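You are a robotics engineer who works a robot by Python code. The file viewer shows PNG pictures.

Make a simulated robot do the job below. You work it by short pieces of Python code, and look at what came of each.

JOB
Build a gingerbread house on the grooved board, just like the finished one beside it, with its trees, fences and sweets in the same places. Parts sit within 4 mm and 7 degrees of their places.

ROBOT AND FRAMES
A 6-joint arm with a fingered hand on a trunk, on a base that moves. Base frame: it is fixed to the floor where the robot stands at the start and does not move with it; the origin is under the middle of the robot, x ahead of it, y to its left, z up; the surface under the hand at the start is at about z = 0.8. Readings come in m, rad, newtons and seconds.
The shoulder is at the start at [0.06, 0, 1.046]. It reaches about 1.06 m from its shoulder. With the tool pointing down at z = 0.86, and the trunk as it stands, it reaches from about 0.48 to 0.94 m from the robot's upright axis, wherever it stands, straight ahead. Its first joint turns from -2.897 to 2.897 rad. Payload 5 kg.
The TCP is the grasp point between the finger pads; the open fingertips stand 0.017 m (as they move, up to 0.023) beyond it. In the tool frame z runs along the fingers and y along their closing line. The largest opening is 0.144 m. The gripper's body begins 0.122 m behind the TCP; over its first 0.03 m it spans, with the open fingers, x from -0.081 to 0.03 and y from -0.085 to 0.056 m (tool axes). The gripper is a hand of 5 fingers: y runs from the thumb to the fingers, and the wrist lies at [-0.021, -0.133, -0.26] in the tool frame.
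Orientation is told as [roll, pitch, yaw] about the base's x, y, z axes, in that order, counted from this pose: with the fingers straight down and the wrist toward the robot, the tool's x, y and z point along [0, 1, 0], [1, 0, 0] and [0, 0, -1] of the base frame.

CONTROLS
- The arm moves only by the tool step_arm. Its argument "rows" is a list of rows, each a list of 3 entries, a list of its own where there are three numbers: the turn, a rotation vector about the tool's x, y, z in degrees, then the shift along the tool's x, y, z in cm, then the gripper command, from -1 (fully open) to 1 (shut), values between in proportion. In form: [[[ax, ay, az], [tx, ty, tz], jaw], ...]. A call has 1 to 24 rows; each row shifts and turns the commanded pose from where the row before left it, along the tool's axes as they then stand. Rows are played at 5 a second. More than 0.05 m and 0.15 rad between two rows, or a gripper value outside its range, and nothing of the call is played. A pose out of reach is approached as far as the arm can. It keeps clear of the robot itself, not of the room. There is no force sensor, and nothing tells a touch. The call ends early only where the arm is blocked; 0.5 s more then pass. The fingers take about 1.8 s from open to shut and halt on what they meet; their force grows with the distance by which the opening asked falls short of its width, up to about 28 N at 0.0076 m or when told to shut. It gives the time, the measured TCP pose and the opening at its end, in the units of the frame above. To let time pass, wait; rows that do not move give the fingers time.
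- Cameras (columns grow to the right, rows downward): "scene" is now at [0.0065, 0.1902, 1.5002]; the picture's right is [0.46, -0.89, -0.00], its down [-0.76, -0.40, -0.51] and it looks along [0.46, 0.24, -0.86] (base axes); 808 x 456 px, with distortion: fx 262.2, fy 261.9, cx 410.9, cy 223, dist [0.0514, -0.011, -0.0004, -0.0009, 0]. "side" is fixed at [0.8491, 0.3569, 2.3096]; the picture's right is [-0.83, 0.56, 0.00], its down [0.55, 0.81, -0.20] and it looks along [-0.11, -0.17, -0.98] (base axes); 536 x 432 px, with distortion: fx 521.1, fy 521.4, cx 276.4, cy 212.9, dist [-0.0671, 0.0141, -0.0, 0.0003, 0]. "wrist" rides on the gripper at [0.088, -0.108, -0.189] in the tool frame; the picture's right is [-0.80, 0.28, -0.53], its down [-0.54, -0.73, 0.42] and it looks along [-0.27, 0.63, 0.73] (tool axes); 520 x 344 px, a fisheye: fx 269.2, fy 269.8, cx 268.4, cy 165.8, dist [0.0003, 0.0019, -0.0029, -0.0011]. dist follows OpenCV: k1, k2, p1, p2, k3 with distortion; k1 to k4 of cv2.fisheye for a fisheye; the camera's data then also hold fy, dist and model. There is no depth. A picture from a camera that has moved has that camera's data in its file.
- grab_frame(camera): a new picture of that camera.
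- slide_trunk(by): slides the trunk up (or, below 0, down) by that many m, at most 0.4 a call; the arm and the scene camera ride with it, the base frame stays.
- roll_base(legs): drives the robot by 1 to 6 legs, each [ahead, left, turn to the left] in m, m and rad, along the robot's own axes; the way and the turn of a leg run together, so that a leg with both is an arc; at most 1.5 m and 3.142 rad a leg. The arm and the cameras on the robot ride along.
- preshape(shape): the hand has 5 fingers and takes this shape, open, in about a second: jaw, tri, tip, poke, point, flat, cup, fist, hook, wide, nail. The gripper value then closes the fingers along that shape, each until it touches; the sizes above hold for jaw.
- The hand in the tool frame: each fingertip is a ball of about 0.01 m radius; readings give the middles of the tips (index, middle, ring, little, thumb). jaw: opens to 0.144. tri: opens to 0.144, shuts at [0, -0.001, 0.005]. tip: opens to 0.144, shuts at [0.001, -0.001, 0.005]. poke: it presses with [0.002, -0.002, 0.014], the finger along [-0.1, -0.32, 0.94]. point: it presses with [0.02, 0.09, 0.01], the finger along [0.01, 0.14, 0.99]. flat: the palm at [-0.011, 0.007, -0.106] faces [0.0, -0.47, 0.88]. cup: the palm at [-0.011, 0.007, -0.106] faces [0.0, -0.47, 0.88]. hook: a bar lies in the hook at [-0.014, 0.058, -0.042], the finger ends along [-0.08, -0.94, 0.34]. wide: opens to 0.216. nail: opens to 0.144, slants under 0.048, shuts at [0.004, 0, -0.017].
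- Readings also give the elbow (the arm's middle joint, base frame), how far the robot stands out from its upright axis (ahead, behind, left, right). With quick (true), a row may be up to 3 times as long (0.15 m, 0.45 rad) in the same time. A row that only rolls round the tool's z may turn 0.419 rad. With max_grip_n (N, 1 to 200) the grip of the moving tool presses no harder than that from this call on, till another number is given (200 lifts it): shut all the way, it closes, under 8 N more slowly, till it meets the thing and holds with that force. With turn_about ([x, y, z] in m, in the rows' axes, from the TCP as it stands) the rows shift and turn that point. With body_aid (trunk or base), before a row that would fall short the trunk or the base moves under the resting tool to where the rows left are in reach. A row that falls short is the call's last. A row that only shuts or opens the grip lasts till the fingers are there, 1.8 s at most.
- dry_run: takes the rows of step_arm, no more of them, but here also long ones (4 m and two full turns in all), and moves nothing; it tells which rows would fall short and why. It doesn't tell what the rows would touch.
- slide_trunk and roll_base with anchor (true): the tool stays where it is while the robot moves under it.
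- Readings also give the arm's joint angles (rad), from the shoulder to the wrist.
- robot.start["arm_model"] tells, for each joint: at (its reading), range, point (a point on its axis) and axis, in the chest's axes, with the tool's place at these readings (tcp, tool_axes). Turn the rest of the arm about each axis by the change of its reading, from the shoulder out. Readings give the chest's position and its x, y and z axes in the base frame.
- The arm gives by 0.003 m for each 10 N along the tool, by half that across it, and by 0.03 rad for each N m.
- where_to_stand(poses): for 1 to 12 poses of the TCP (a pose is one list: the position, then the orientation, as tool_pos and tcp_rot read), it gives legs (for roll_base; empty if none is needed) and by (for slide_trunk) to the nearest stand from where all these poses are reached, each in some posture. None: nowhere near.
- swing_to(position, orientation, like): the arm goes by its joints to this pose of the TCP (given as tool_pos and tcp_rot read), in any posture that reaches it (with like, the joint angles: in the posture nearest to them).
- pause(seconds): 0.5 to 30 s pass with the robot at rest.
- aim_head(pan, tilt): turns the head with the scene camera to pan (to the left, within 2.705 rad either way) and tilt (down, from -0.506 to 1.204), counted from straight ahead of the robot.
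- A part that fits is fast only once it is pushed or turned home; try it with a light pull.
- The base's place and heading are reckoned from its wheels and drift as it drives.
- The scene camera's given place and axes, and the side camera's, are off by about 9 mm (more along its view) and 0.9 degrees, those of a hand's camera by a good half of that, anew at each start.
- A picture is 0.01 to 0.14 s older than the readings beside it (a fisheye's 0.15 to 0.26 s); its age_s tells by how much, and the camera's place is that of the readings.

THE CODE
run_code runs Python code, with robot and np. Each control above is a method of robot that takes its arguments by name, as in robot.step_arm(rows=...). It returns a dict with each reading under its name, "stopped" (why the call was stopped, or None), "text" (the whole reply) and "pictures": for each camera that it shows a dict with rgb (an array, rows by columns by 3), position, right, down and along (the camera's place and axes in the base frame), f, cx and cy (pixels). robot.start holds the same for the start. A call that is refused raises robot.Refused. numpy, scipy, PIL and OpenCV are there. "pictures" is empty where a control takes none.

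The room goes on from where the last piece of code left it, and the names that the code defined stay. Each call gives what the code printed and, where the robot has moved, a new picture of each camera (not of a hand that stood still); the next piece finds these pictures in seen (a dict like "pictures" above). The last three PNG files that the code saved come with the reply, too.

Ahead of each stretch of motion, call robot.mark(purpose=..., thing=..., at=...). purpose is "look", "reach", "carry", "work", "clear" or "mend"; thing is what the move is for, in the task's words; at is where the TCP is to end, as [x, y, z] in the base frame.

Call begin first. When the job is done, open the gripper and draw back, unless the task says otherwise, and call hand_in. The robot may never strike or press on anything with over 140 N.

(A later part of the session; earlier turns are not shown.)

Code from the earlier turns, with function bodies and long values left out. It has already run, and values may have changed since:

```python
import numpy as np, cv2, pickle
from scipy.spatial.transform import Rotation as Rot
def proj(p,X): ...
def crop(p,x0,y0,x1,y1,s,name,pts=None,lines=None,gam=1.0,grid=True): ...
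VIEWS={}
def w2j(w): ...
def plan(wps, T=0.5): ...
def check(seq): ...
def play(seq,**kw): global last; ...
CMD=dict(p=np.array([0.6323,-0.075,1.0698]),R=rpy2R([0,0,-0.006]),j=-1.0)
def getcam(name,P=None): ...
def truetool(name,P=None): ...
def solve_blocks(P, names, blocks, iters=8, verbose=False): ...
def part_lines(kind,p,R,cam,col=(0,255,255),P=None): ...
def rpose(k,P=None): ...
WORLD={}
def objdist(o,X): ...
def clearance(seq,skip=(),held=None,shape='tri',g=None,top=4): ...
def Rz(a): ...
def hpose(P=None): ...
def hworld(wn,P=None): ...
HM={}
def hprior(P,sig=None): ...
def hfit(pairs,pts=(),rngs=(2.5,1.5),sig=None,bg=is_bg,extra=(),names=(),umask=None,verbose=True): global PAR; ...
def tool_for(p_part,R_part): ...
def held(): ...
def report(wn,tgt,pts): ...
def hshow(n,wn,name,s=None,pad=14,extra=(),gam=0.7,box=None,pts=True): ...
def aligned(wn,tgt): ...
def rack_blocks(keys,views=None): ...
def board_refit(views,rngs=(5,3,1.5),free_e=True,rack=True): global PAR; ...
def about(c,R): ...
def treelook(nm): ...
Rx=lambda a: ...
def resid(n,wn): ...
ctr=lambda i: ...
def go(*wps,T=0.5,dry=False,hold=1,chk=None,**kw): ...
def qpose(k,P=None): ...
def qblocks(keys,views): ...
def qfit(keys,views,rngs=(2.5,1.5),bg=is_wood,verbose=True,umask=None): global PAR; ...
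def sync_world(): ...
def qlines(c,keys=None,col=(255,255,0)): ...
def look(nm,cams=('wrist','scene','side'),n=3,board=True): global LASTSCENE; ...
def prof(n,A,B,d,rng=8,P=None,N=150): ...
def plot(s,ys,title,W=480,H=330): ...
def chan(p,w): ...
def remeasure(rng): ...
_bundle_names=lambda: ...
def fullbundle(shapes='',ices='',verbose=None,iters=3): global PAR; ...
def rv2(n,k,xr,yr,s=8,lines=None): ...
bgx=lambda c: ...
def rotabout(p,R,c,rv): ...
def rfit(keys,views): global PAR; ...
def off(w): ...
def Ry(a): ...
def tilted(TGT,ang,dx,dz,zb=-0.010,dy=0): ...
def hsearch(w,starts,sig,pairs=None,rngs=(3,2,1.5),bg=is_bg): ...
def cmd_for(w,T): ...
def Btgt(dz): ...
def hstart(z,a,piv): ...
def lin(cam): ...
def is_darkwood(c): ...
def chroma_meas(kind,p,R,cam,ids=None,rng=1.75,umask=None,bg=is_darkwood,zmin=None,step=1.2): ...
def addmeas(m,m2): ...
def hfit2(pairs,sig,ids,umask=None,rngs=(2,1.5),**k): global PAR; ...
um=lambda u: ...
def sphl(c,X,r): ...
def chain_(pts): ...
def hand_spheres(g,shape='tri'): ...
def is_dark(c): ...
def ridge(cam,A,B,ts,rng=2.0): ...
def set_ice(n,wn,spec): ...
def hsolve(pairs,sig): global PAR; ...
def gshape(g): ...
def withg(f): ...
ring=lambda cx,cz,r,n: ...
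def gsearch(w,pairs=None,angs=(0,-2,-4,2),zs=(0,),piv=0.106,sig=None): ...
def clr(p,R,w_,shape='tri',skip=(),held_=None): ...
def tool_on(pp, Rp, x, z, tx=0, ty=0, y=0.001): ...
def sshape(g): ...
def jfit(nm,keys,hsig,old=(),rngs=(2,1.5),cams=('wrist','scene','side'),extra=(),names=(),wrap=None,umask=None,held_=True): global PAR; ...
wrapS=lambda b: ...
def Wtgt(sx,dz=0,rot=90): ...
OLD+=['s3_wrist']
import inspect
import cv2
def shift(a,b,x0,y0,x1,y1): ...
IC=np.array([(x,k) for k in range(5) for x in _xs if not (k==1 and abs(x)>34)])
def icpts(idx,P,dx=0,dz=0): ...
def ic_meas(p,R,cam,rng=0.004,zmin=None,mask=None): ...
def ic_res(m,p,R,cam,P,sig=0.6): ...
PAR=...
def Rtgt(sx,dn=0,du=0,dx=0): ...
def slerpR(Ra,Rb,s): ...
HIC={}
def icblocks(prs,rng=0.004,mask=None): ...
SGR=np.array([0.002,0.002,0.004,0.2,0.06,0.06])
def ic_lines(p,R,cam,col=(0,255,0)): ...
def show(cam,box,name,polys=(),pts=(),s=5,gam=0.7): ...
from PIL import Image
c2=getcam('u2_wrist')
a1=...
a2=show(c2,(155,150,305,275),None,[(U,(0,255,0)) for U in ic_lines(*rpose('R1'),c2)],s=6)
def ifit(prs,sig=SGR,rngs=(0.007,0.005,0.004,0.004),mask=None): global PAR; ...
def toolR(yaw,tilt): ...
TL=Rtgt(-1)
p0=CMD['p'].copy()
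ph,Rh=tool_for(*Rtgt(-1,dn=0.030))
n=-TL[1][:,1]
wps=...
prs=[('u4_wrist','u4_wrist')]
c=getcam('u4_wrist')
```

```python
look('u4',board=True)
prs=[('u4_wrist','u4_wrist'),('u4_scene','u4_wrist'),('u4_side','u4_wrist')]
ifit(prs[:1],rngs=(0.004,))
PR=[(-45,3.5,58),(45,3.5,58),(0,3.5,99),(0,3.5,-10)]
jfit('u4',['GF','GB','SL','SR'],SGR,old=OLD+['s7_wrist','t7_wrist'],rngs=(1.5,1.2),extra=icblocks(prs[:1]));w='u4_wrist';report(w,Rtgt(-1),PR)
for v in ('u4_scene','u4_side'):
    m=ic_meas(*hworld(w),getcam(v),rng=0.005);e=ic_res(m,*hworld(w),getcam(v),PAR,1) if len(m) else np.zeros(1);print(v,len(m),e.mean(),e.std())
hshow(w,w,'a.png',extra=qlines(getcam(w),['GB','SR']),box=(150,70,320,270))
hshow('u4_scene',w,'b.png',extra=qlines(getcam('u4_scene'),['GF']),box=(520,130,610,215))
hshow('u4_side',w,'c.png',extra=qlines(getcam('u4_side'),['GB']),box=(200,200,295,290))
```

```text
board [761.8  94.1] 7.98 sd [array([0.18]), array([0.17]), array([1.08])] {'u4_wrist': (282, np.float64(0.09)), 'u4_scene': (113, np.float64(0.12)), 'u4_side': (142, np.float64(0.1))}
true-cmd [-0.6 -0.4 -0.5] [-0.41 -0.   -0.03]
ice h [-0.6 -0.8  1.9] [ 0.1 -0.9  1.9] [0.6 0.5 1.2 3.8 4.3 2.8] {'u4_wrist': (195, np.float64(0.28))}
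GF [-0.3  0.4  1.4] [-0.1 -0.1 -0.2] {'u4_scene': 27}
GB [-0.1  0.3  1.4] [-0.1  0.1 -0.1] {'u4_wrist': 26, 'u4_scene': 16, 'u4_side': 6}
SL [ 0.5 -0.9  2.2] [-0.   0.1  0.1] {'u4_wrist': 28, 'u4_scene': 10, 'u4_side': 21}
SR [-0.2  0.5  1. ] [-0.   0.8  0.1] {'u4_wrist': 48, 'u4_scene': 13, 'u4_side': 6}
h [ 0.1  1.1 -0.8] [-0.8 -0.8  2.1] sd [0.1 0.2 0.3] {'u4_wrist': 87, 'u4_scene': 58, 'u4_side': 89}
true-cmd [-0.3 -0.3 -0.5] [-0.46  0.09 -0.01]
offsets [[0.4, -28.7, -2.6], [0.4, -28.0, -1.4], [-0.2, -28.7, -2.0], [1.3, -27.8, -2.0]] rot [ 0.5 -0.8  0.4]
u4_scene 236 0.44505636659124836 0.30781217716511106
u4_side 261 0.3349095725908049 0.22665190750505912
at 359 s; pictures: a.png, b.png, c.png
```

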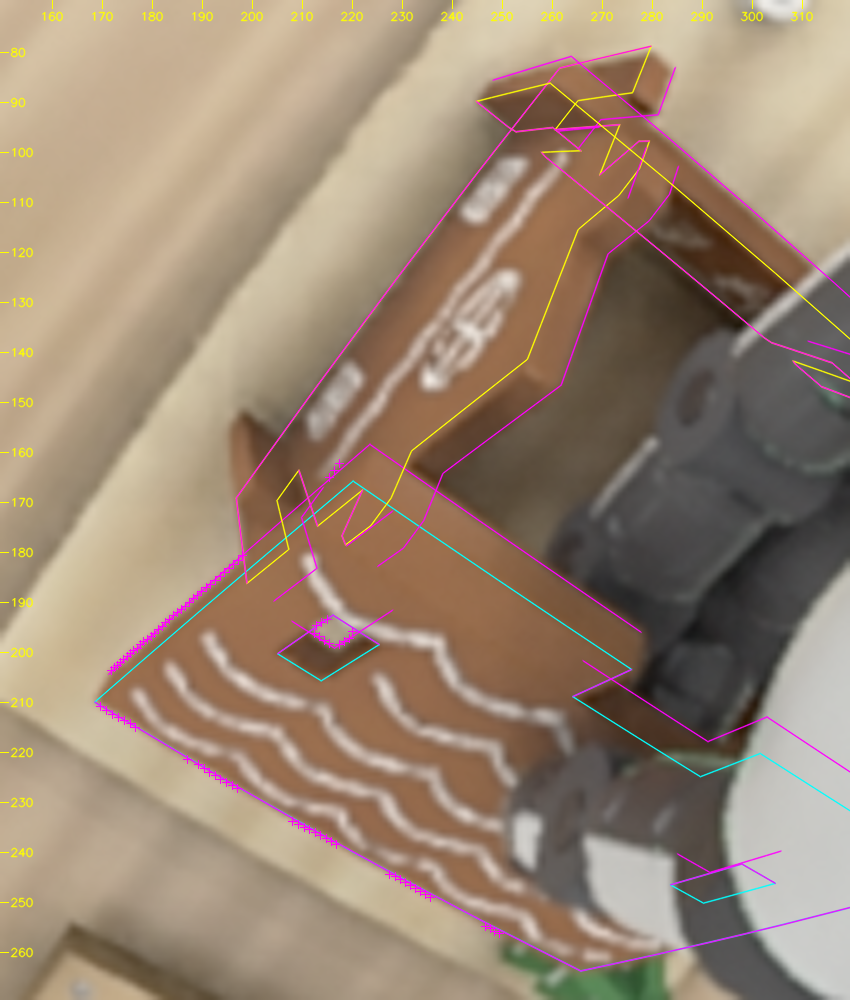

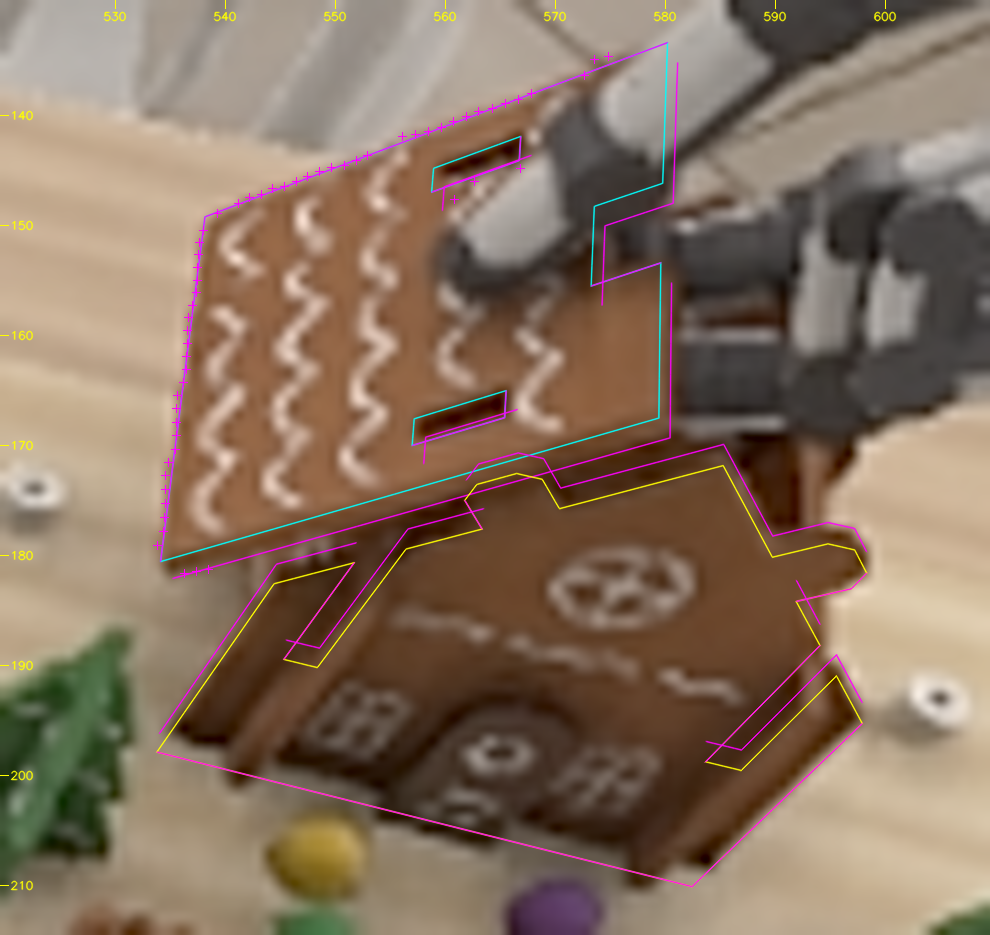

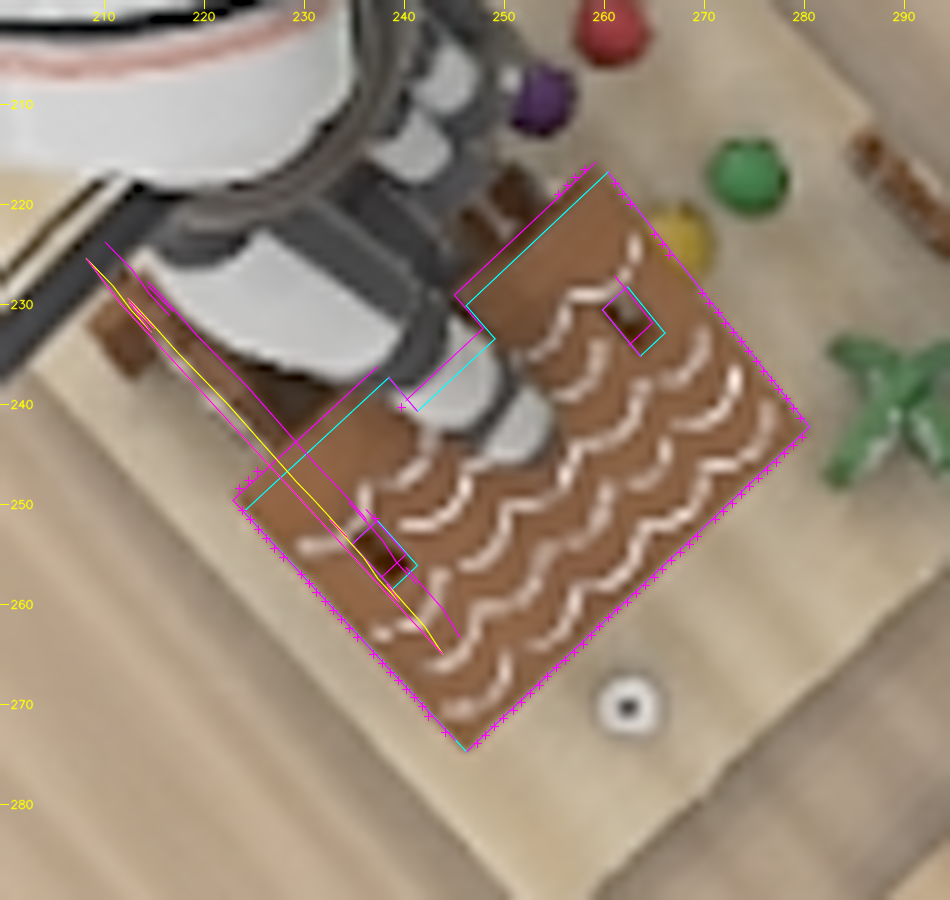

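```python
sh0=PAR['sh_Rf'].copy();sg=np.array([0.0003,0.004,0.0003,0.0003,0.0003,0.0003,0.0003,0.0003])
for it in range(2):
    jfit('u4',['GF','GB','SL','SR'],SGR,old=OLD+['s7_wrist','t7_wrist'],rngs=(1.3,),names=['sh_Rf'],extra=icblocks(prs,rng=0.005)+[(['sh_Rf'],lambda P:(P['sh_Rf']-sh0)/sg,None)]);report(w,Rtgt(-1),PR)
    print(PAR['sh_Rf']*1000,{v:(len(HIC[v]),ic_res(HIC[v],*hworld(w),getcam(v),PAR,1).mean().round(2),ic_res(HIC[v],*hworld(w),getcam(v),PAR,1).std().round(2)) for v,_ in prs})
```

```text
GF [-0.3  0.4  1.4] [-0.1 -0.1 -0.2] {'u4_scene': 27}
GB [-0.1  0.3  1.5] [-0.1  0.1 -0. ] {'u4_wrist': 26, 'u4_scene': 17, 'u4_side': 7}
SL [ 0.5 -0.9  2.4] [0.  0.1 0. ] {'u4_wrist': 28, 'u4_scene': 11, 'u4_side': 22}
SR [-0.2  0.4  1.1] [0.  0.6 0.1] {'u4_wrist': 48, 'u4_scene': 13, 'u4_side': 6}
h [-0.3 -0.2  0.8] [-0.  -0.8  1.9] sd [0.1 0.1 0.2] {'u4_wrist': 87, 'u4_scene': 58, 'u4_side': 90}
true-cmd [-0.3 -0.5 -0.5] [-0.4   0.07 -0.02]
offsets [[0.1, -29.6, -0.8], [0.1, -29.2, 0.4], [-0.5, -30.3, -0.2], [1.0, -27.9, -0.2]] rot [ 1.2 -0.8  0.2]
[ 63.9557 -12.2594  64.3992  99.6776  13.6947  99.3523  13.8714  85.0961] {'u4_wrist': (191, np.float64(-0.01), np.float64(0.27)), 'u4_scene': (236, np.float64(-0.03), np.float64(0.21)), 'u4_side': (261, np.float64(0.0), np.float64(0.19))}
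GF [-0.3  0.4  1.4] [-0.1 -0.1 -0.2] {'u4_scene': 26}
GB [-0.1  0.3  1.5] [-0.1  0.1 -0.1] {'u4_wrist': 26, 'u4_scene': 17, 'u4_side': 7}
SL [ 0.5 -0.9  2.4] [0.  0.1 0. ] {'u4_wrist': 28, 'u4_scene': 11, 'u4_side': 21}
SR [-0.2  0.4  1.1] [0.  0.6 0.1] {'u4_wrist': 48, 'u4_scene': 13, 'u4_side': 6}
h [-0.3 -0.2  0.8] [-0.  -0.8  1.9] sd [0.1 0.1 0.2] {'u4_wrist': 87, 'u4_scene': 55, 'u4_side': 95}
true-cmd [-0.3 -0.5 -0.5] [-0.4   0.08 -0.02]
offsets [[0.1, -29.6, -0.8], [0.0, -29.2, 0.4], [-0.5, -30.3, -0.2], [1.0, -27.9, -0.2]] rot [ 1.3 -0.8  0.2]
[ 63.9429 -12.2687  64.3633  99.6811  13.6869  99.3533  13.8459  85.0958] {'u4_wrist': (193, np.float64(-0.01), np.float64(0.29)), 'u4_scene': (238, np.float64(-0.03), np.float64(0.21)), 'u4_side': (265, np.float64(0.01), np.float64(0.19))}
at 359 s; pictures: none, as the robot has not moved
```

```python
p1,R1=aligned(w,Rtgt(-1,dn=0.019));p2,R2=aligned(w,Rtgt(-1,dn=0.007))
r=go(dict(p=p1,R=R1,v=0.03),dict(p=p2,R=R2,v=0.015),hold=1,chk=dict(shape='tri',skip=(),min=0.005))
print('along n',(np.array(r['tool_pos'])-CMD['p'])@n*1000)
look('u5',board=True)
prs=[('u5_wrist','u5_wrist'),('u5_scene','u5_wrist'),('u5_side','u5_wrist')]
ifit(prs[:1],rngs=(0.006,0.004,))
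jfit('u5',['GF','GB','SL','SR'],SGR,old=OLD+['s7_wrist','t7_wrist','u4_wrist'],rngs=(1.5,1.2),extra=icblocks(prs,rng=0.005));w='u5_wrist';report(w,Rtgt(-1),PR)
hshow(w,w,'a.png',extra=qlines(getcam(w),['GB']),box=(150,110,320,270),pts=False)
hshow('u5_scene',w,'b.png',extra=qlines(getcam('u5_scene'),['GF']),box=(520,130,610,215),pts=False)
```

```text
clear: [('GF', np.float64(15.5), 8.5, [-42.0, 29.0, -56.0]), ('GB', np.float64(17.3), 8.5, [12.0, 41.0, -45.0]), ('SL', np.float64(29.7), 8.5, [12.0, 12.0, 5.0]), ('SR', np.float64(37.0), 8.5, [-13.0, 45.0, -45.0])]
t 360.7 pos [0.8003 0.1292 0.9417] rpy [ -7.1   42.97 -84.86] w 0.0023 | meas-cmd mm [-0.9  0.9 -0.4] deg [-0.29  0.08  0.12] stop None chest z 1.0195
along n 0.4464664441144937
board [762.   94.1] 7.92 sd [array([0.18]), array([0.17]), array([1.08])] {'u5_wrist': (296, np.float64(0.1)), 'u5_scene': (119, np.float64(0.12)), 'u5_side': (143, np.float64(0.08))}
true-cmd [-0.5  0.9  0.6] [-0.38 -0.03  0.18]
ice h [-0.7 -1.1  2.3] [ 0.3 -0.9  1.9] [0.6 0.5 1.2 3.7 4.2 2.7] {'u5_wrist': (199, np.float64(0.24))}
GF [-0.3  0.2  1.5] [-0.  -0.  -0.2] {'u5_scene': 28}
GB [-0.3  0.   1.4] [-0.2  0.1  0. ] {'u5_wrist': 20, 'u5_scene': 11, 'u5_side': 4}
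SL [ 0.3 -0.8  2.5] [0.1 0.  0. ] {'u5_wrist': 21, 'u5_scene': 14, 'u5_side': 16}
SR [-0.3  0.5  0.9] [0.1 0.2 0.1] {'u5_wrist': 42, 'u5_scene': 10, 'u5_side': 6}
h [-0.6 -0.9  2.2] [ 0.3 -0.8  2. ] sd [0.1 0.1 0.2] {'u5_wrist': 68, 'u5_scene': 53, 'u5_side': 87}
true-cmd [-0.2  0.5  0.4] [-0.29  0.08  0.17]
offsets [[-0.4, -9.4, 1.2], [-0.4, -8.9, 1.3], [-0.5, -9.3, 1.3], [-0.3, -9.0, 1.3]] rot [ 0.2 -0.1  0.3]
at 361 s; pictures: scene, wrist, side, a.png, b.png
```

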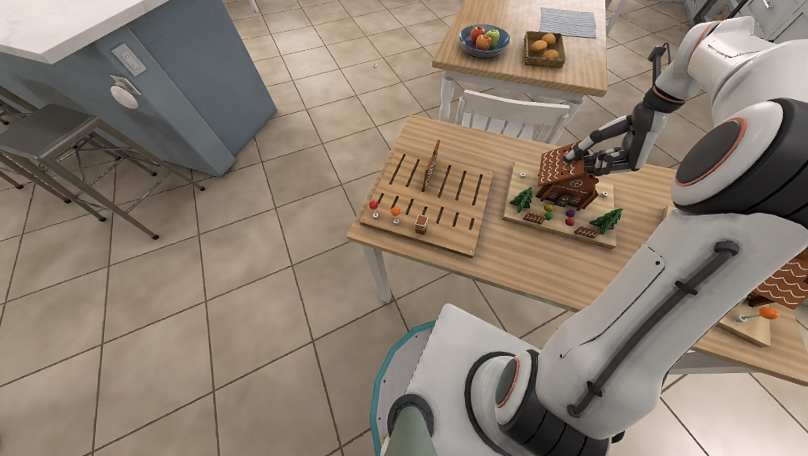

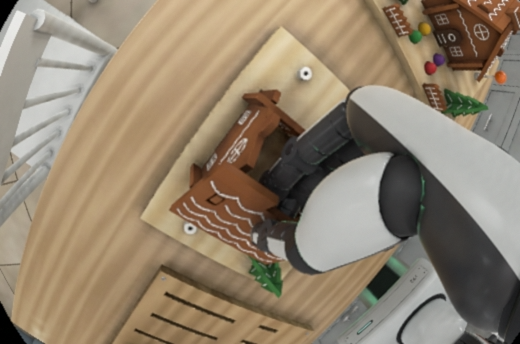

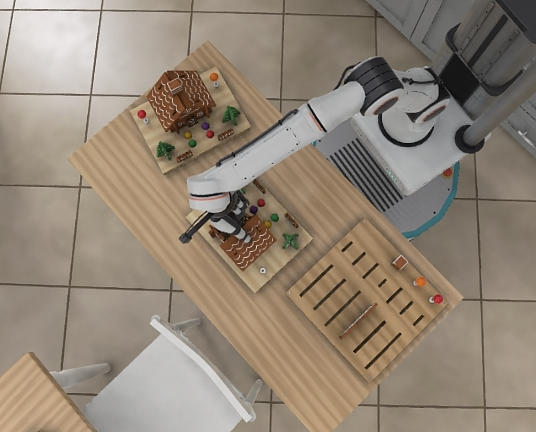

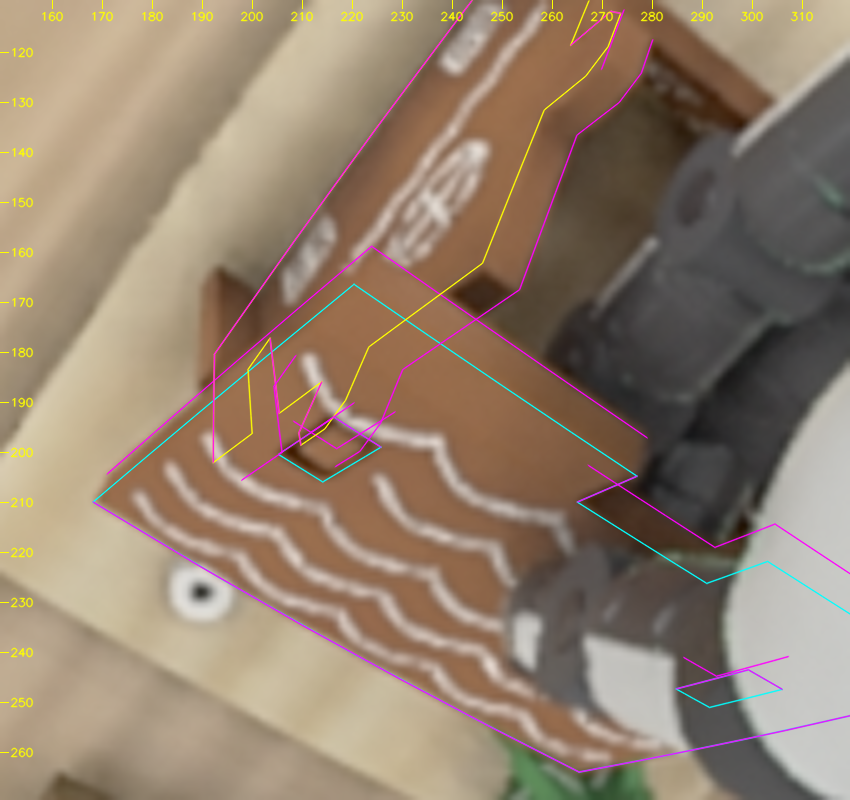

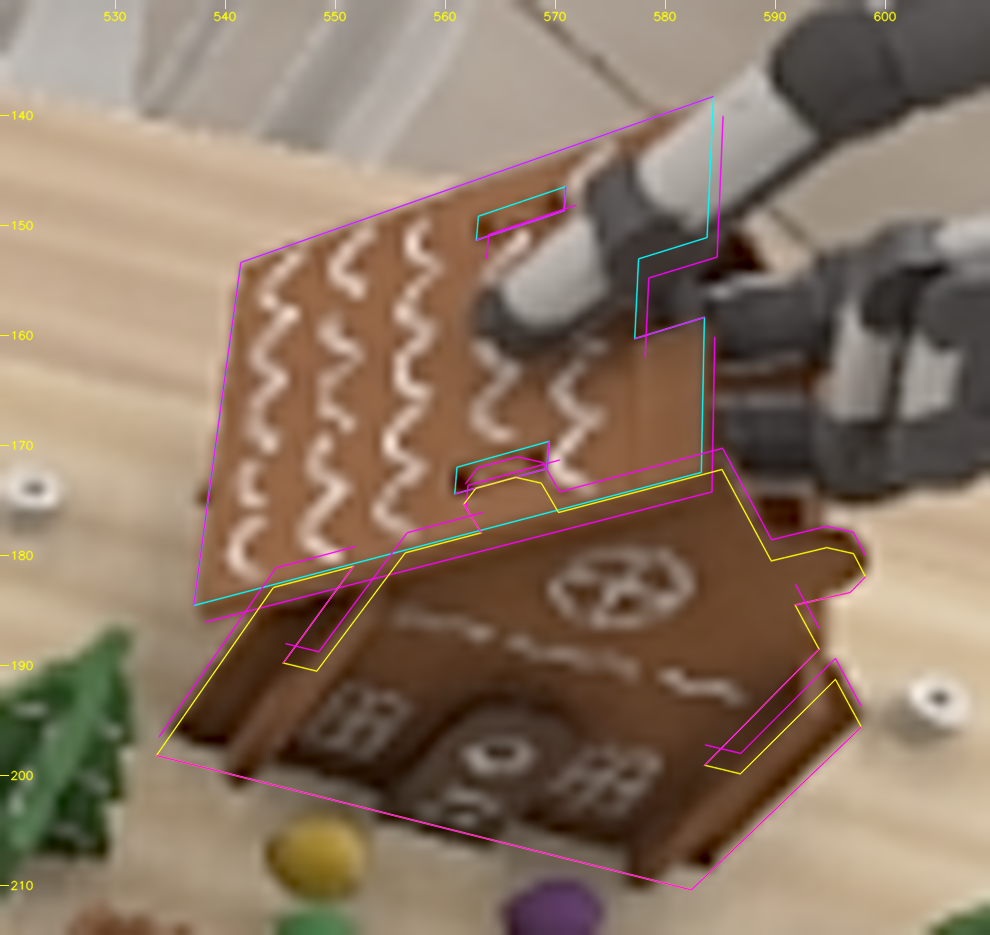

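```python
p2,R2=aligned(w,Rtgt(-1,dn=0.0008,du=-0.0002))
r=go(dict(p=p2,R=CMD['R'],v=0.02),hold=1,chk=dict(shape='tri',skip=(),min=0.005))
print('along n',(np.array(r['tool_pos'])-CMD['p'])@n*1000)
TL=Rtgt(-1);u=TL[1][:,2]
WORLD['RL']=('Rf',*Rtgt(-1,du=-0.001))
p0=CMD['p'].copy();R_=CMD['R']
robot.mark(purpose='clear',thing='roof',at=(p0+u*0.06+[0,0,0.03]).tolist())
seq=[(p0,R_,w2j(x)) for x in (0.008,0.013,0.018,0.021)]
sv=dict(CMD);CMD.update(j=seq[-1][2])
s2=plan([dict(p=p0+u*0.052,v=0.07),dict(p=p0+u*0.065+[0,0,0.03],v=0.1)]);CMD.update(sv)
print(check(seq+s2),clearance(s2,shape='tri'))
r=play(seq+s2+[s2[-1]])
look('u6',board=True)
```

```text
clear: [('GF', np.float64(8.4), 4.5, [-42.0, 29.0, -56.0]), ('GB', np.float64(16.6), 5.0, [14.0, 40.0, -58.0]), ('SL', np.float64(28.2), 4.5, [12.0, 12.0, 5.0]), ('SR', np.float64(29.4), 5.0, [-13.0, 45.0, -45.0])]
t 362.1 pos [0.8009 0.1229 0.9365] rpy [ -6.88  43.03 -84.74] w 0.0012 | meas-cmd mm [-0.6 -0.5  1.4] deg [-0.21 -0.08  0.08] stop None chest z 1.0187
along n 0.6927962280839081
clear: [('RL', np.float64(-0.1), 0.0, [0.0, -16.0, 5.0]), ('GF', np.float64(9.4), 0.0, [-42.0, 29.0, -56.0]), ('GB', np.float64(17.1), 0.0, [12.0, 42.0, -45.0]), ('SR', np.float64(26.8), 0.5, [-13.0, 45.0, -38.0])]
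{'n': 13, 'err': np.float64(0.0), 'sv': np.float64(0.074), 'dq': np.float64(0.05), 'q': array([ 0.16,  0.56,  0.  ,  1.12, -0.55,  1.93,  0.61])} -7.91708766747605e-05
t 366.0 pos [0.8072 0.0793 1.0106] rpy [ -6.7   43.37 -84.68] w 0.0214 | meas-cmd mm [-0.4  1.5 -0.5] deg [ 0.14 -0.18  0.02] stop None chest z 1.0187
board [761.9  93.9] 7.95 sd [array([0.17]), array([0.18]), array([1.06])] {'u6_wrist': (258, np.float64(0.09)), 'u6_scene': (117, np.float64(0.12)), 'u6_side': (168, np.float64(0.08))}
true-cmd [ 0.1  2.  -2. ] [-0.05 -0.26  0.1 ]
at 366 s; pictures: scene, wrist, side
```

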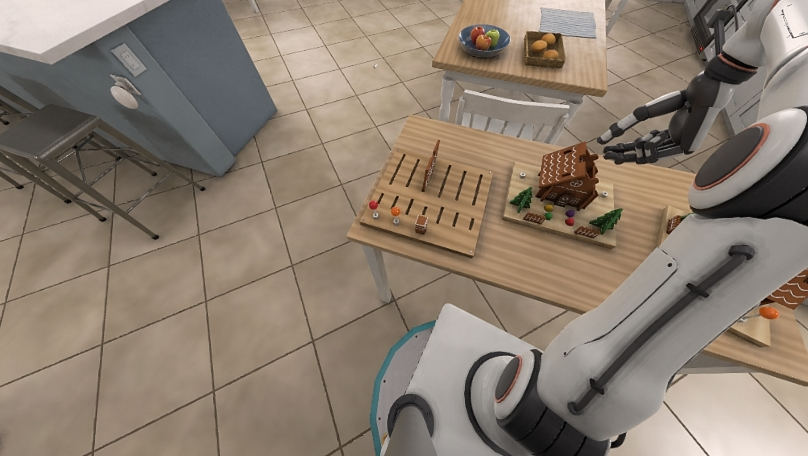

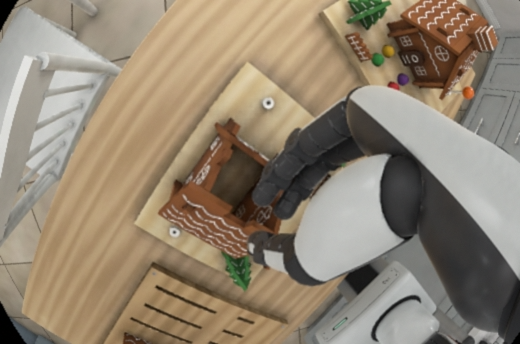

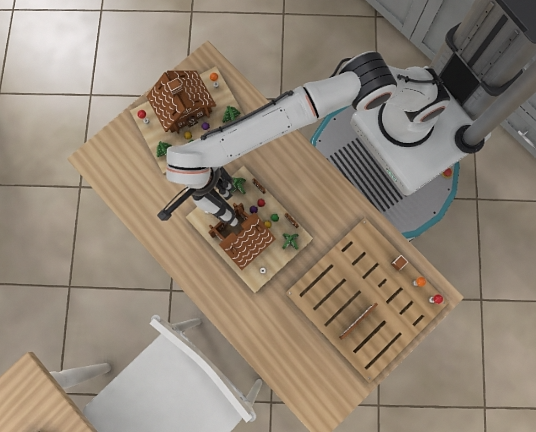

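```python
ROOF={}
def roofpose(k,P=None):
    P=P or PAR;p,R=ROOF[k];q=P['rf_'+k];c=np.array([0,0,0.058]);R2=R@Rot.from_rotvec(q[3:]).as_matrix();return p+R@(q[:3]+c)-R2@c,R2
def roof_fit(k,views,rngs=(0.007,0.005,0.004)):
    global PAR
    for rng in rngs:
        M={v:ic_meas(*roofpose(k),getcam(v),rng=rng) for v in views}
        B=[(['rf_'+k],lambda P,v=v:ic_res(M[v],*roofpose(k,P),getcam(v,P),P),1.0) for v in views if len(M[v])>5]+[(['rf_'+k],lambda P:P['rf_'+k]/[.005,.005,.005,.2,.1,.1],None)]
        PAR=solve_blocks(PAR,['rf_'+k],B)
    q=PAR['rf_'+k];print(k,(q[:3]*1000).round(1),np.degrees(q[3:]).round(1),{v:(len(M[v]),ic_res(M[v],*roofpose(k),getcam(v),PAR,1).std().round(2)) for v in views if len(M[v])>5})
ROOF['L']=Rtgt(-1);PAR['rf_L']=np.zeros(6)
roof_fit('L',['u6_wrist','u6_scene','u6_side']);WORLD['RL']=('Rf',*roofpose('L'))
c=getcam('u6_wrist');crop(c,140,110,290,290,5,'a.png',lines=part_lines('Rf',*roofpose('L'),c),gam=0.7)
crop(c,370,0,520,130,6,'b.png',gam=0.7)
c=getcam('u6_scene');crop(c,520,130,620,220,9,'c.png',gam=0.7)
```

```text
L [ 0.3 -1.5  0.6] [ 0.3 -0.1  0.3] {'u6_wrist': (239, np.float64(0.23)), 'u6_scene': (297, np.float64(0.24)), 'u6_side': (290, np.float64(0.19))}
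at 366 s; pictures: a.png, b.png, c.png
```

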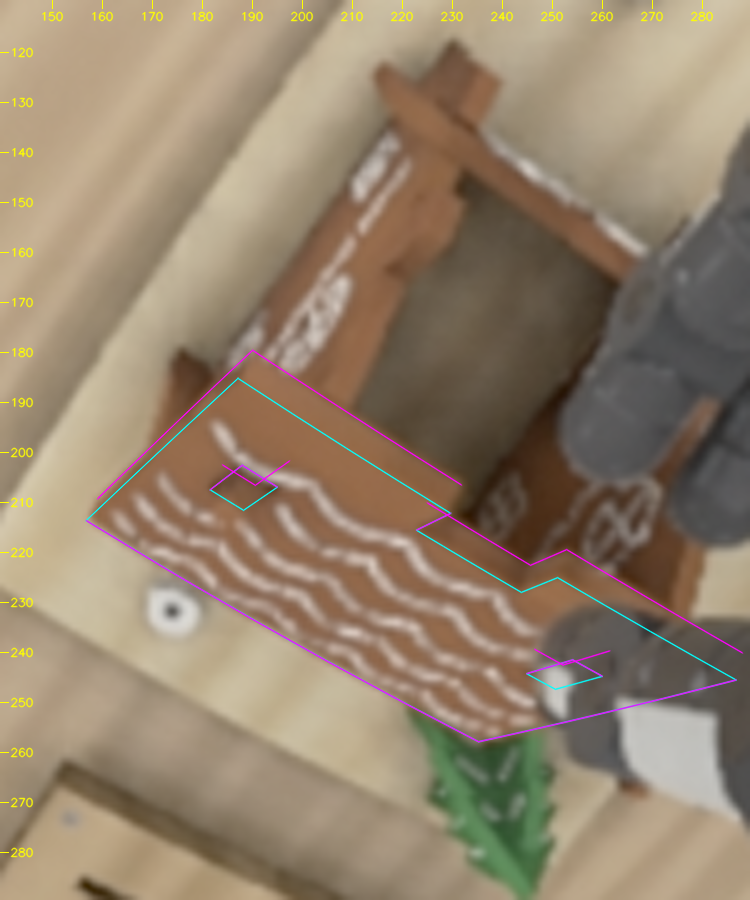

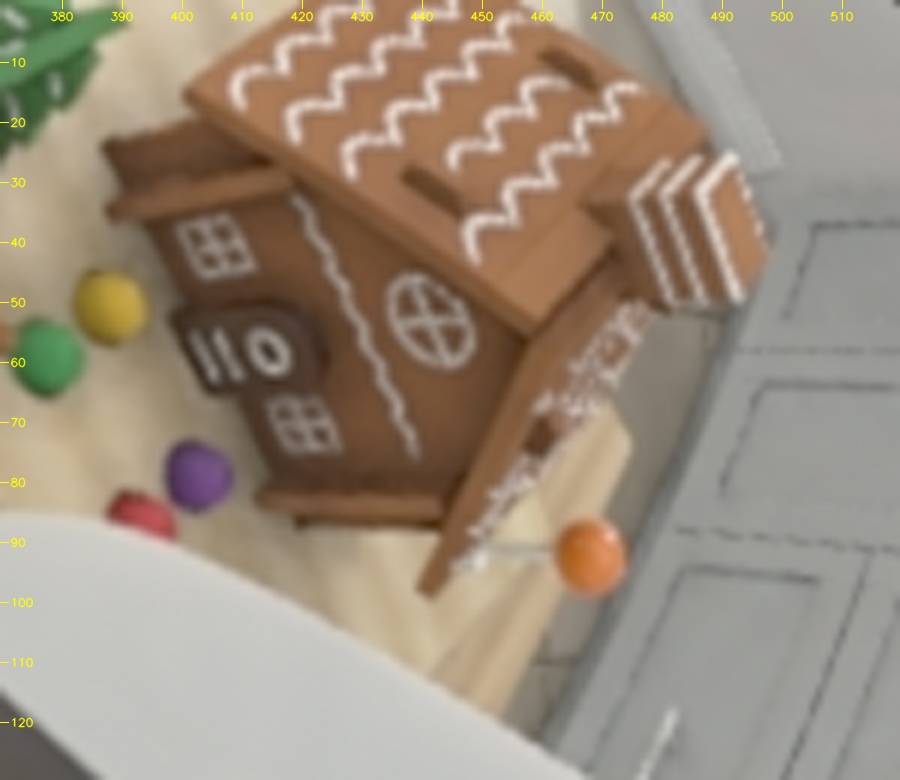

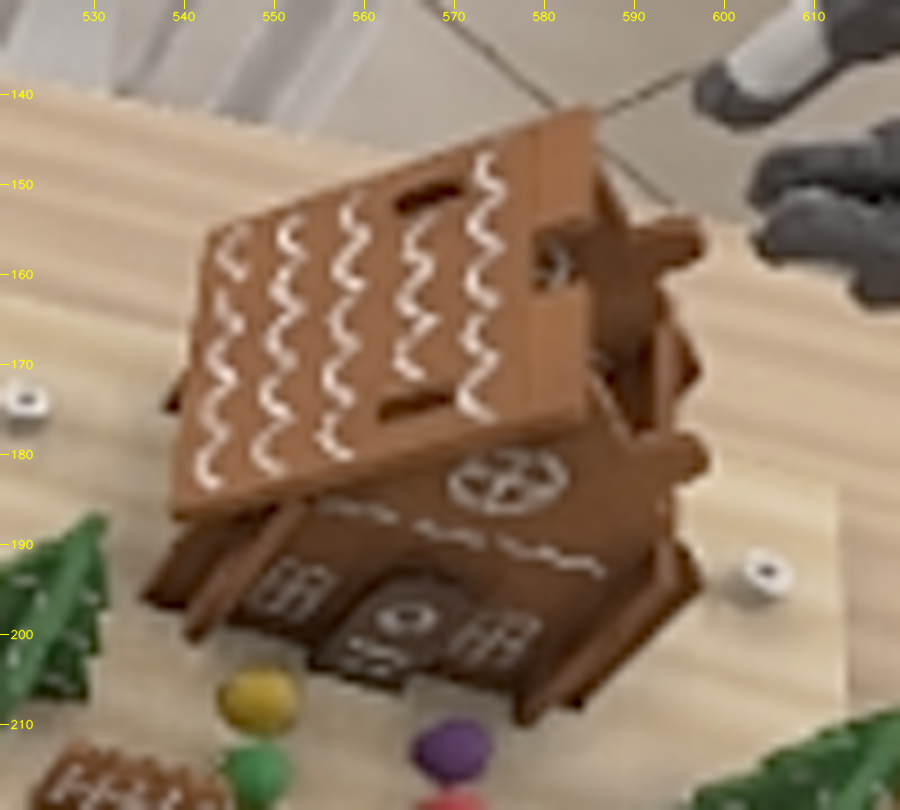

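```python
rfit(['R2'],['u1_wrist','u3_wrist','u6_scene','u6_side','t1_wrist'])
pp,Rp=rpose('R2');print(pp,Rp.round(3))
def edge_tool(pp,Rp,z=0.043,th=45,tip=(0,0,0.005)):
    t=np.radians(th);M=np.array([[0,np.cos(t),np.sin(t)],[1,0,0],[0,np.sin(t),-np.cos(t)]]).T
    R=Rp@M;return pp+Rp@np.array([0,0,z])-R@np.array(tip),R
p,R=edge_tool(pp,Rp);print(p,R.round(2),np.linalg.det(R))
p2,R2=edge_tool(*Rtgt(1));print(p2,R2.round(2))
print(clr(p,R,0.14,'tip',('R2',)),clr(p,R,0.14,'tip',()),clr(p2,R2,0.144,'tip',()))
WORLD['_r']=('Rf',pp,Rp);S=hand_spheres(0.075,'tip');d=objdist(WORLD['_r'],S[:,:3]@R.T+p)-S[:,3];WORLD.pop('_r')
for a in np.argsort(d)[:10]: print((S[a]*1000).round(),(d[a]*1000).round(1))
X=S[:,:3]@R.T+p;print('lowest',(X[:,2]-S[:,3]).min()-pp[2])
ph=p-R[:,2]*0.11
seq=go(dict(p=CMD['p']+[-0.02,0.05,0.03],R=slerpR(CMD['R'],R,0.15),v=0.2),dict(p=ph,R=R,v=0.22),dry=True,chk=dict(shape='tri',skip=()))
seq=go(dict(p=CMD['p']+[-0.02,0.05,0.03],R=slerpR(CMD['R'],R,0.15),v=0.2),dict(p=ph,R=R,v=0.22),dict(p=p,R=R),dry=True)
print(ph)
```

```text
R2 [0.1 0.6 0.2] [ 4.2 -0.  -0.2] sd [0.1 0.2 0.2] {'t1_wrist': 102, 'u1_wrist': 100, 'u3_wrist': 83, 'u6_scene': 62, 'u6_side': 16}
[0.6774 0.4919 0.8196] [[ 0.99  -0.139  0.01 ]
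 [ 0.139  0.988 -0.073]
 [ 0.     0.073  0.997]]
[0.6784 0.4851 0.8658] [[-0.09  0.99 -0.11]
 [ 0.65  0.14  0.75]
 [ 0.76  0.   -0.65]] 1.0000000000000004
[0.8125 0.058  0.9222] [[-0.13  0.99 -0.  ]
 [ 0.99  0.13 -0.  ]
 [-0.   -0.   -1.  ]]
(np.float64(88.8), 'chim', [0, -84, -18]) (np.float64(5.3), 'R2', [2, 79, 5]) (np.float64(18.0), 'SR', [0, -83, 5])
[ 2. 73.  5. 10.] -0.7
[  0. -75.   5.  12.] -0.7
[  0. -76.  -1.  12.] 0.0
[ 2. 75. -1. 10.] 0.8
[  0. -77.  -6.  12.] 1.5
[ 2. 77. -6. 10.] 2.5
[  0. -78. -12.  12.] 3.9
[  2.  78. -12.  11.] 5.1
[  0. -79. -18.  12.] 6.8
[  0. -79. -18.  12.] 6.8
lowest 0.02590550585925966
clear: [('RL', np.float64(38.1), 1.0, [12.0, 19.0, 5.0]), ('GF', np.float64(46.9), 1.0, [-13.0, 19.0, 5.0]), ('GB', np.float64(50.2), 0.0, [12.0, 19.0, 5.0]), ('BL', np.float64(55.6), 10.0, [-67.0, 25.0, -65.0])]
{'n': 15, 'err': np.float64(0.0), 'sv': np.float64(0.065), 'dq': np.float64(0.33), 'q': array([-0.2 ,  0.13,  0.  ,  2.26,  1.57,  0.72, -1.33])}
{'n': 17, 'err': np.float64(0.0), 'sv': np.float64(0.065), 'dq': np.float64(0.35), 'q': array([-0.4 ,  0.32,  0.  ,  2.24,  2.05,  0.67, -1.69])}
[0.69   0.4026 0.9376]
at 366 s; pictures: none, as the robot has not moved
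```

```python
ph=p-R[:,2]*0.065
robot.mark(purpose='reach',thing='roof',at=p.tolist())
wps=[dict(p=CMD['p']+[-0.02,0.05,0.025],R=slerpR(CMD['R'],R,0.15),v=0.15),dict(p=p-R[:,2]*0.13+[0,0,0.015],R=slerpR(CMD['R'],R,0.92),v=0.16,j=w2j(0.06)),dict(p=ph,R=R,v=0.12,j=w2j(0.09))]
seq=go(*wps,dry=True,chk=dict(shape='tri',skip=()))
r=go(*wps,hold=1,chk=dict(shape='tri',skip=(),min=0.01))
r=robot.preshape(shape='tip');last=r;CMD['j']=-1
print(r['text'][:500])
look('v1',board=True);rfit(['R2'],['v1_wrist','v1_scene','v1_side','u1_wrist','u3_wrist','t1_wrist']);print(off('v1_wrist')*1000)
c=getcam('v1_wrist');m=ic_meas(*rpose('R2'),c,zmin=0.004);e=ic_res(m,*rpose('R2'),c,PAR,1);print(len(m),e.mean(),e.std())
```

```text
clear: [('R2', np.float64(24.5), 16.5, [12.0, 54.0, 5.0]), ('RL', np.float64(37.1), 1.5, [12.0, 19.0, 5.0]), ('GF', np.float64(46.0), 1.0, [-13.0, 19.0, 5.0]), ('GB', np.float64(49.9), 0.5, [12.0, 19.0, 5.0])]
{'n': 17, 'err': np.float64(0.0), 'sv': np.float64(0.063), 'dq': np.float64(0.31), 'q': array([-0.28,  0.2 ,  0.  ,  2.26,  1.77,  0.68, -1.47])}
clear: [('R2', np.float64(24.5), 16.5, [12.0, 54.0, 5.0]), ('RL', np.float64(37.1), 1.5, [12.0, 19.0, 5.0]), ('GF', np.float64(46.0), 1.0, [-13.0, 19.0, 5.0]), ('GB', np.float64(49.9), 0.5, [12.0, 19.0, 5.0])]
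t 370.0 pos [0.6834 0.4378 0.9084] rpy [49.22  0.17  8.31] w 0.0883 | meas-cmd mm [-1.8  1.5  0.2] deg [-0.01  0.18  0.3 ] stop None chest z 1.0194
t: 370.9
tool_pos: [0.6833, 0.4378, 0.9083]
tcp_rot: [0.859, 0.001, 0.144]
width: 0.1375
shape: tip
fingertips: [[0.0007, 0.0805, 0.0045], [-0.0129, -0.0055, -0.0606], [-0.035, -0.0094, -0.0775], [-0.0525, -0.0117, -0.0872], [-0.0002, -0.083, 0.0033]]
joint angles: [-0.283, 0.202, 0.0, 2.264, 1.765, 0.688, -1.473]
elbow: [0.3042, 0.131, 1.3593]
trunk travel left (down, up): [-0.43, 0.16]
robot x, y, heading: [0.1408, 0.1001, -0.01]
stands out: [0.633, 0.319, 0.37, 0.319]
chest position: [0.1405,
board [761.8  94.1] 7.89 sd [array([0.17]), array([0.17]), array([1.41])] {'v1_wrist': (7, np.float64(0.09)), 'v1_scene': (74, np.float64(0.11)), 'v1_side': (199, np.float64(0.06))}
true-cmd [-0.5  1.  -1.3] [0.04 0.11 0.17]
R2 [0.  0.5 0.2] [ 4.1  0.  -0.1] sd [0.1 0.2 0.1] {'t1_wrist': 102, 'u1_wrist': 100, 'u3_wrist': 83, 'v1_wrist': 194, 'v1_scene': 62, 'v1_side': 16}
[-0.4813  0.9782 -1.309 ]
224 -0.2198213981881406 0.2524751082321688
at 376 s; pictures: scene, wrist, side
```

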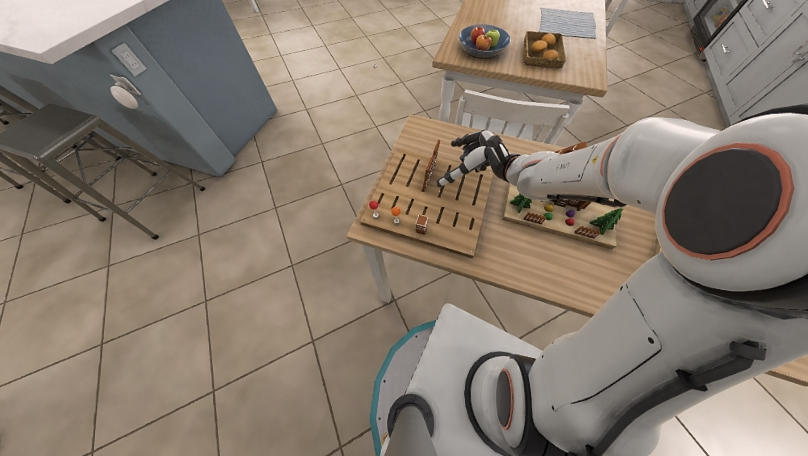

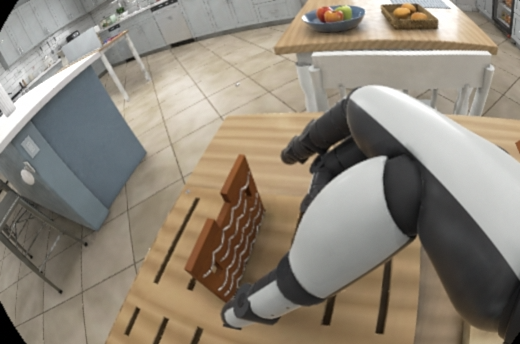

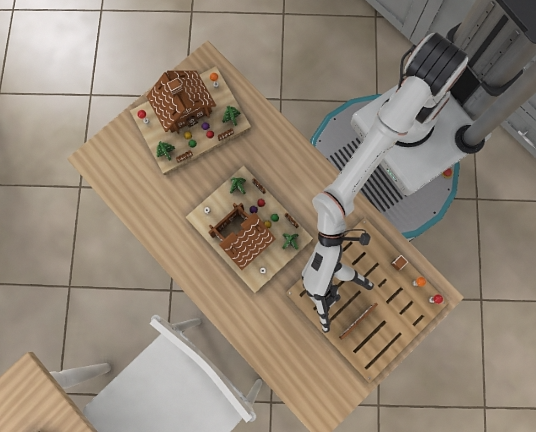

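```python
F=np.mean([np.array(VIEWS['v1_wrist'].get('fingertips',last['fingertips']))],0);pt,Rt=truetool('v1_wrist');X=F@Rt.T+pt
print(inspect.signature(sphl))
def circ(c,X,r):
    d=X-c['position'];d=d/np.linalg.norm(d);a=np.cross(d,[0.1,0.2,1]);a/=np.linalg.norm(a);b=np.cross(d,a);t=np.linspace(0,2*np.pi,40)
    return proj(c,X+r*(np.cos(t)[:,None]*a+np.sin(t)[:,None]*b))
c=getcam('v1_wrist');show(c,(170,90,400,344),'a.png',[(circ(c,X[i],0.01),(0,255,0)) for i in (0,1,4)],s=4)
c=getcam('v1_side');show(c,(295,250,395,345),'b.png',[(circ(c,X[i],0.01),(0,255,0)) for i in (0,1,4)],s=9)
c=getcam('v1_scene');show(c,(415,120,525,205),'c.png',[(circ(c,X[i],0.01),(0,255,0)) for i in (0,1,4)],s=9);
```

```text
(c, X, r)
at 376 s; pictures: a.png, b.png, c.png
```

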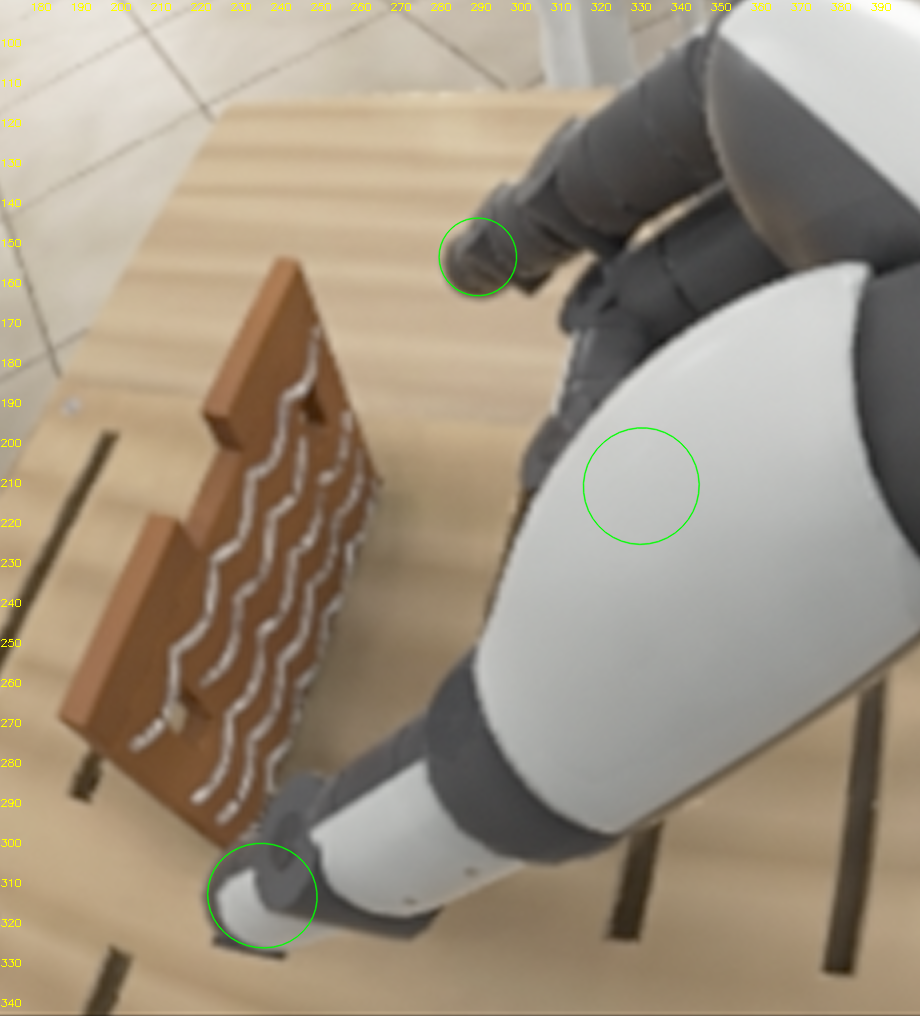

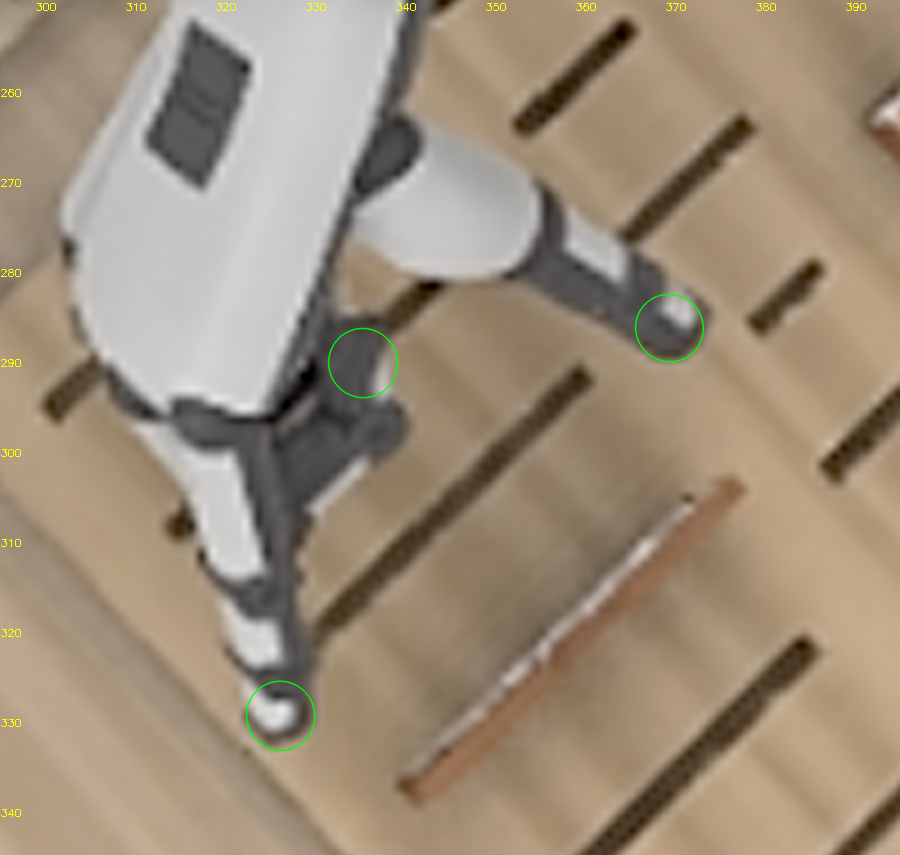

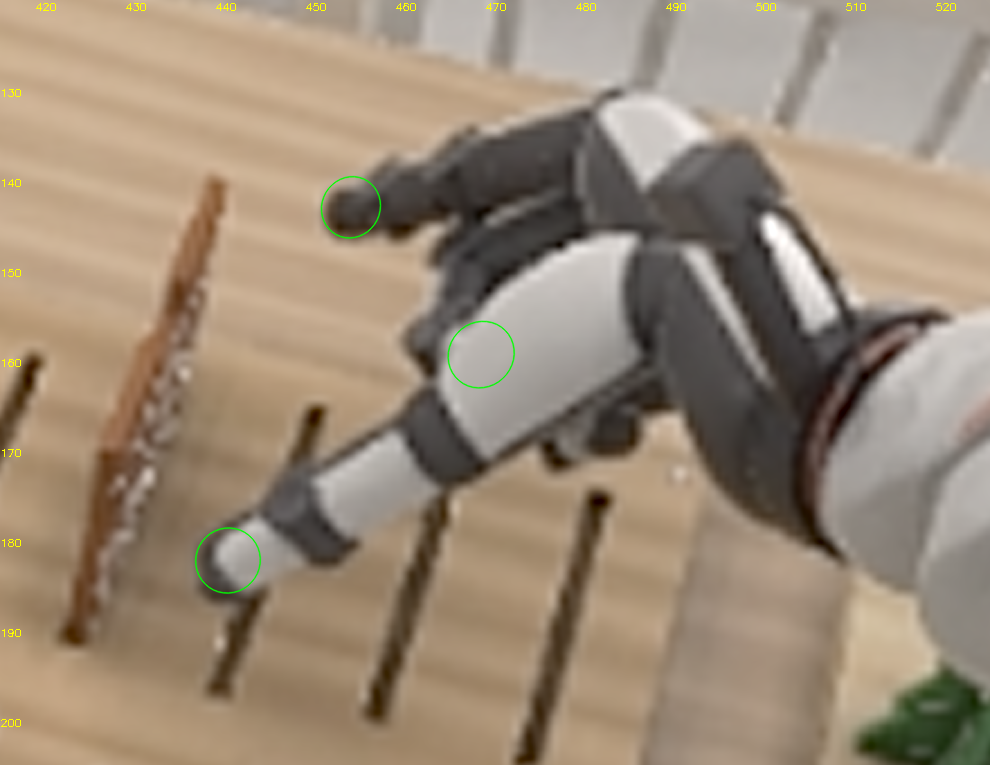

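```python
pp,Rp=rpose('R2');p,R=edge_tool(pp,Rp,z=0.043,tip=(0.0003,-0.0012,0.0042));o=off('v1_wrist')
r=go(dict(p=p-o*[0.8,0.8,0.8],R=R,v=0.06),hold=2)
look('v2',board=False);rfit(['R2'],['v2_wrist','v2_scene','v2_side','v1_wrist','u1_wrist','u3_wrist','t1_wrist'])
def tips_in(wn,pose,F=None):
    pt,Rt=truetool(wn);F=np.array(last['fingertips'] if F is None else F)[[0,4]];return (((F@Rt.T+pt-pose[0])@pose[1])*1000).round(1)
print(tips_in('v2_wrist',rpose('R2')),last['width'])
c=getcam('v2_wrist');m=ic_meas(*rpose('R2'),c,zmin=0.004);e=ic_res(m,*rpose('R2'),c,PAR,1);print(len(m),e.mean(),e.std())
show(c,(170,90,400,344),'a.png',[(U,(0,255,0)) for U in ic_lines(*rpose('R2'),c)],s=4)
c=getcam('v2_side');show(c,(315,270,395,350),'b.png',s=10);
```

```text
t 380.2 pos [0.6801 0.484  0.8662] rpy [49.27  0.06  8.31] w 0.135 | meas-cmd mm [ 0.2 -0.8  0.1] deg [0.12 0.06 0.27] stop None chest z 1.0194
true-cmd [0.3 0.3 0.1] [0.08 0.12 0.18]
R2 [0.1 0.5 0.2] [ 4.1 -0.  -0.1] sd [0.1 0.2 0.1] {'t1_wrist': 101, 'u1_wrist': 100, 'u3_wrist': 83, 'v1_wrist': 194, 'v2_wrist': 173, 'v2_scene': 47, 'v2_side': 11}
[[ 81.6   0.7  42.7]
 [-81.2  -1.6  44.6]] 0.135
186 -0.37433093743329565 0.29648711012396284
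at 385 s; pictures: scene, wrist, side, a.png, b.png
```

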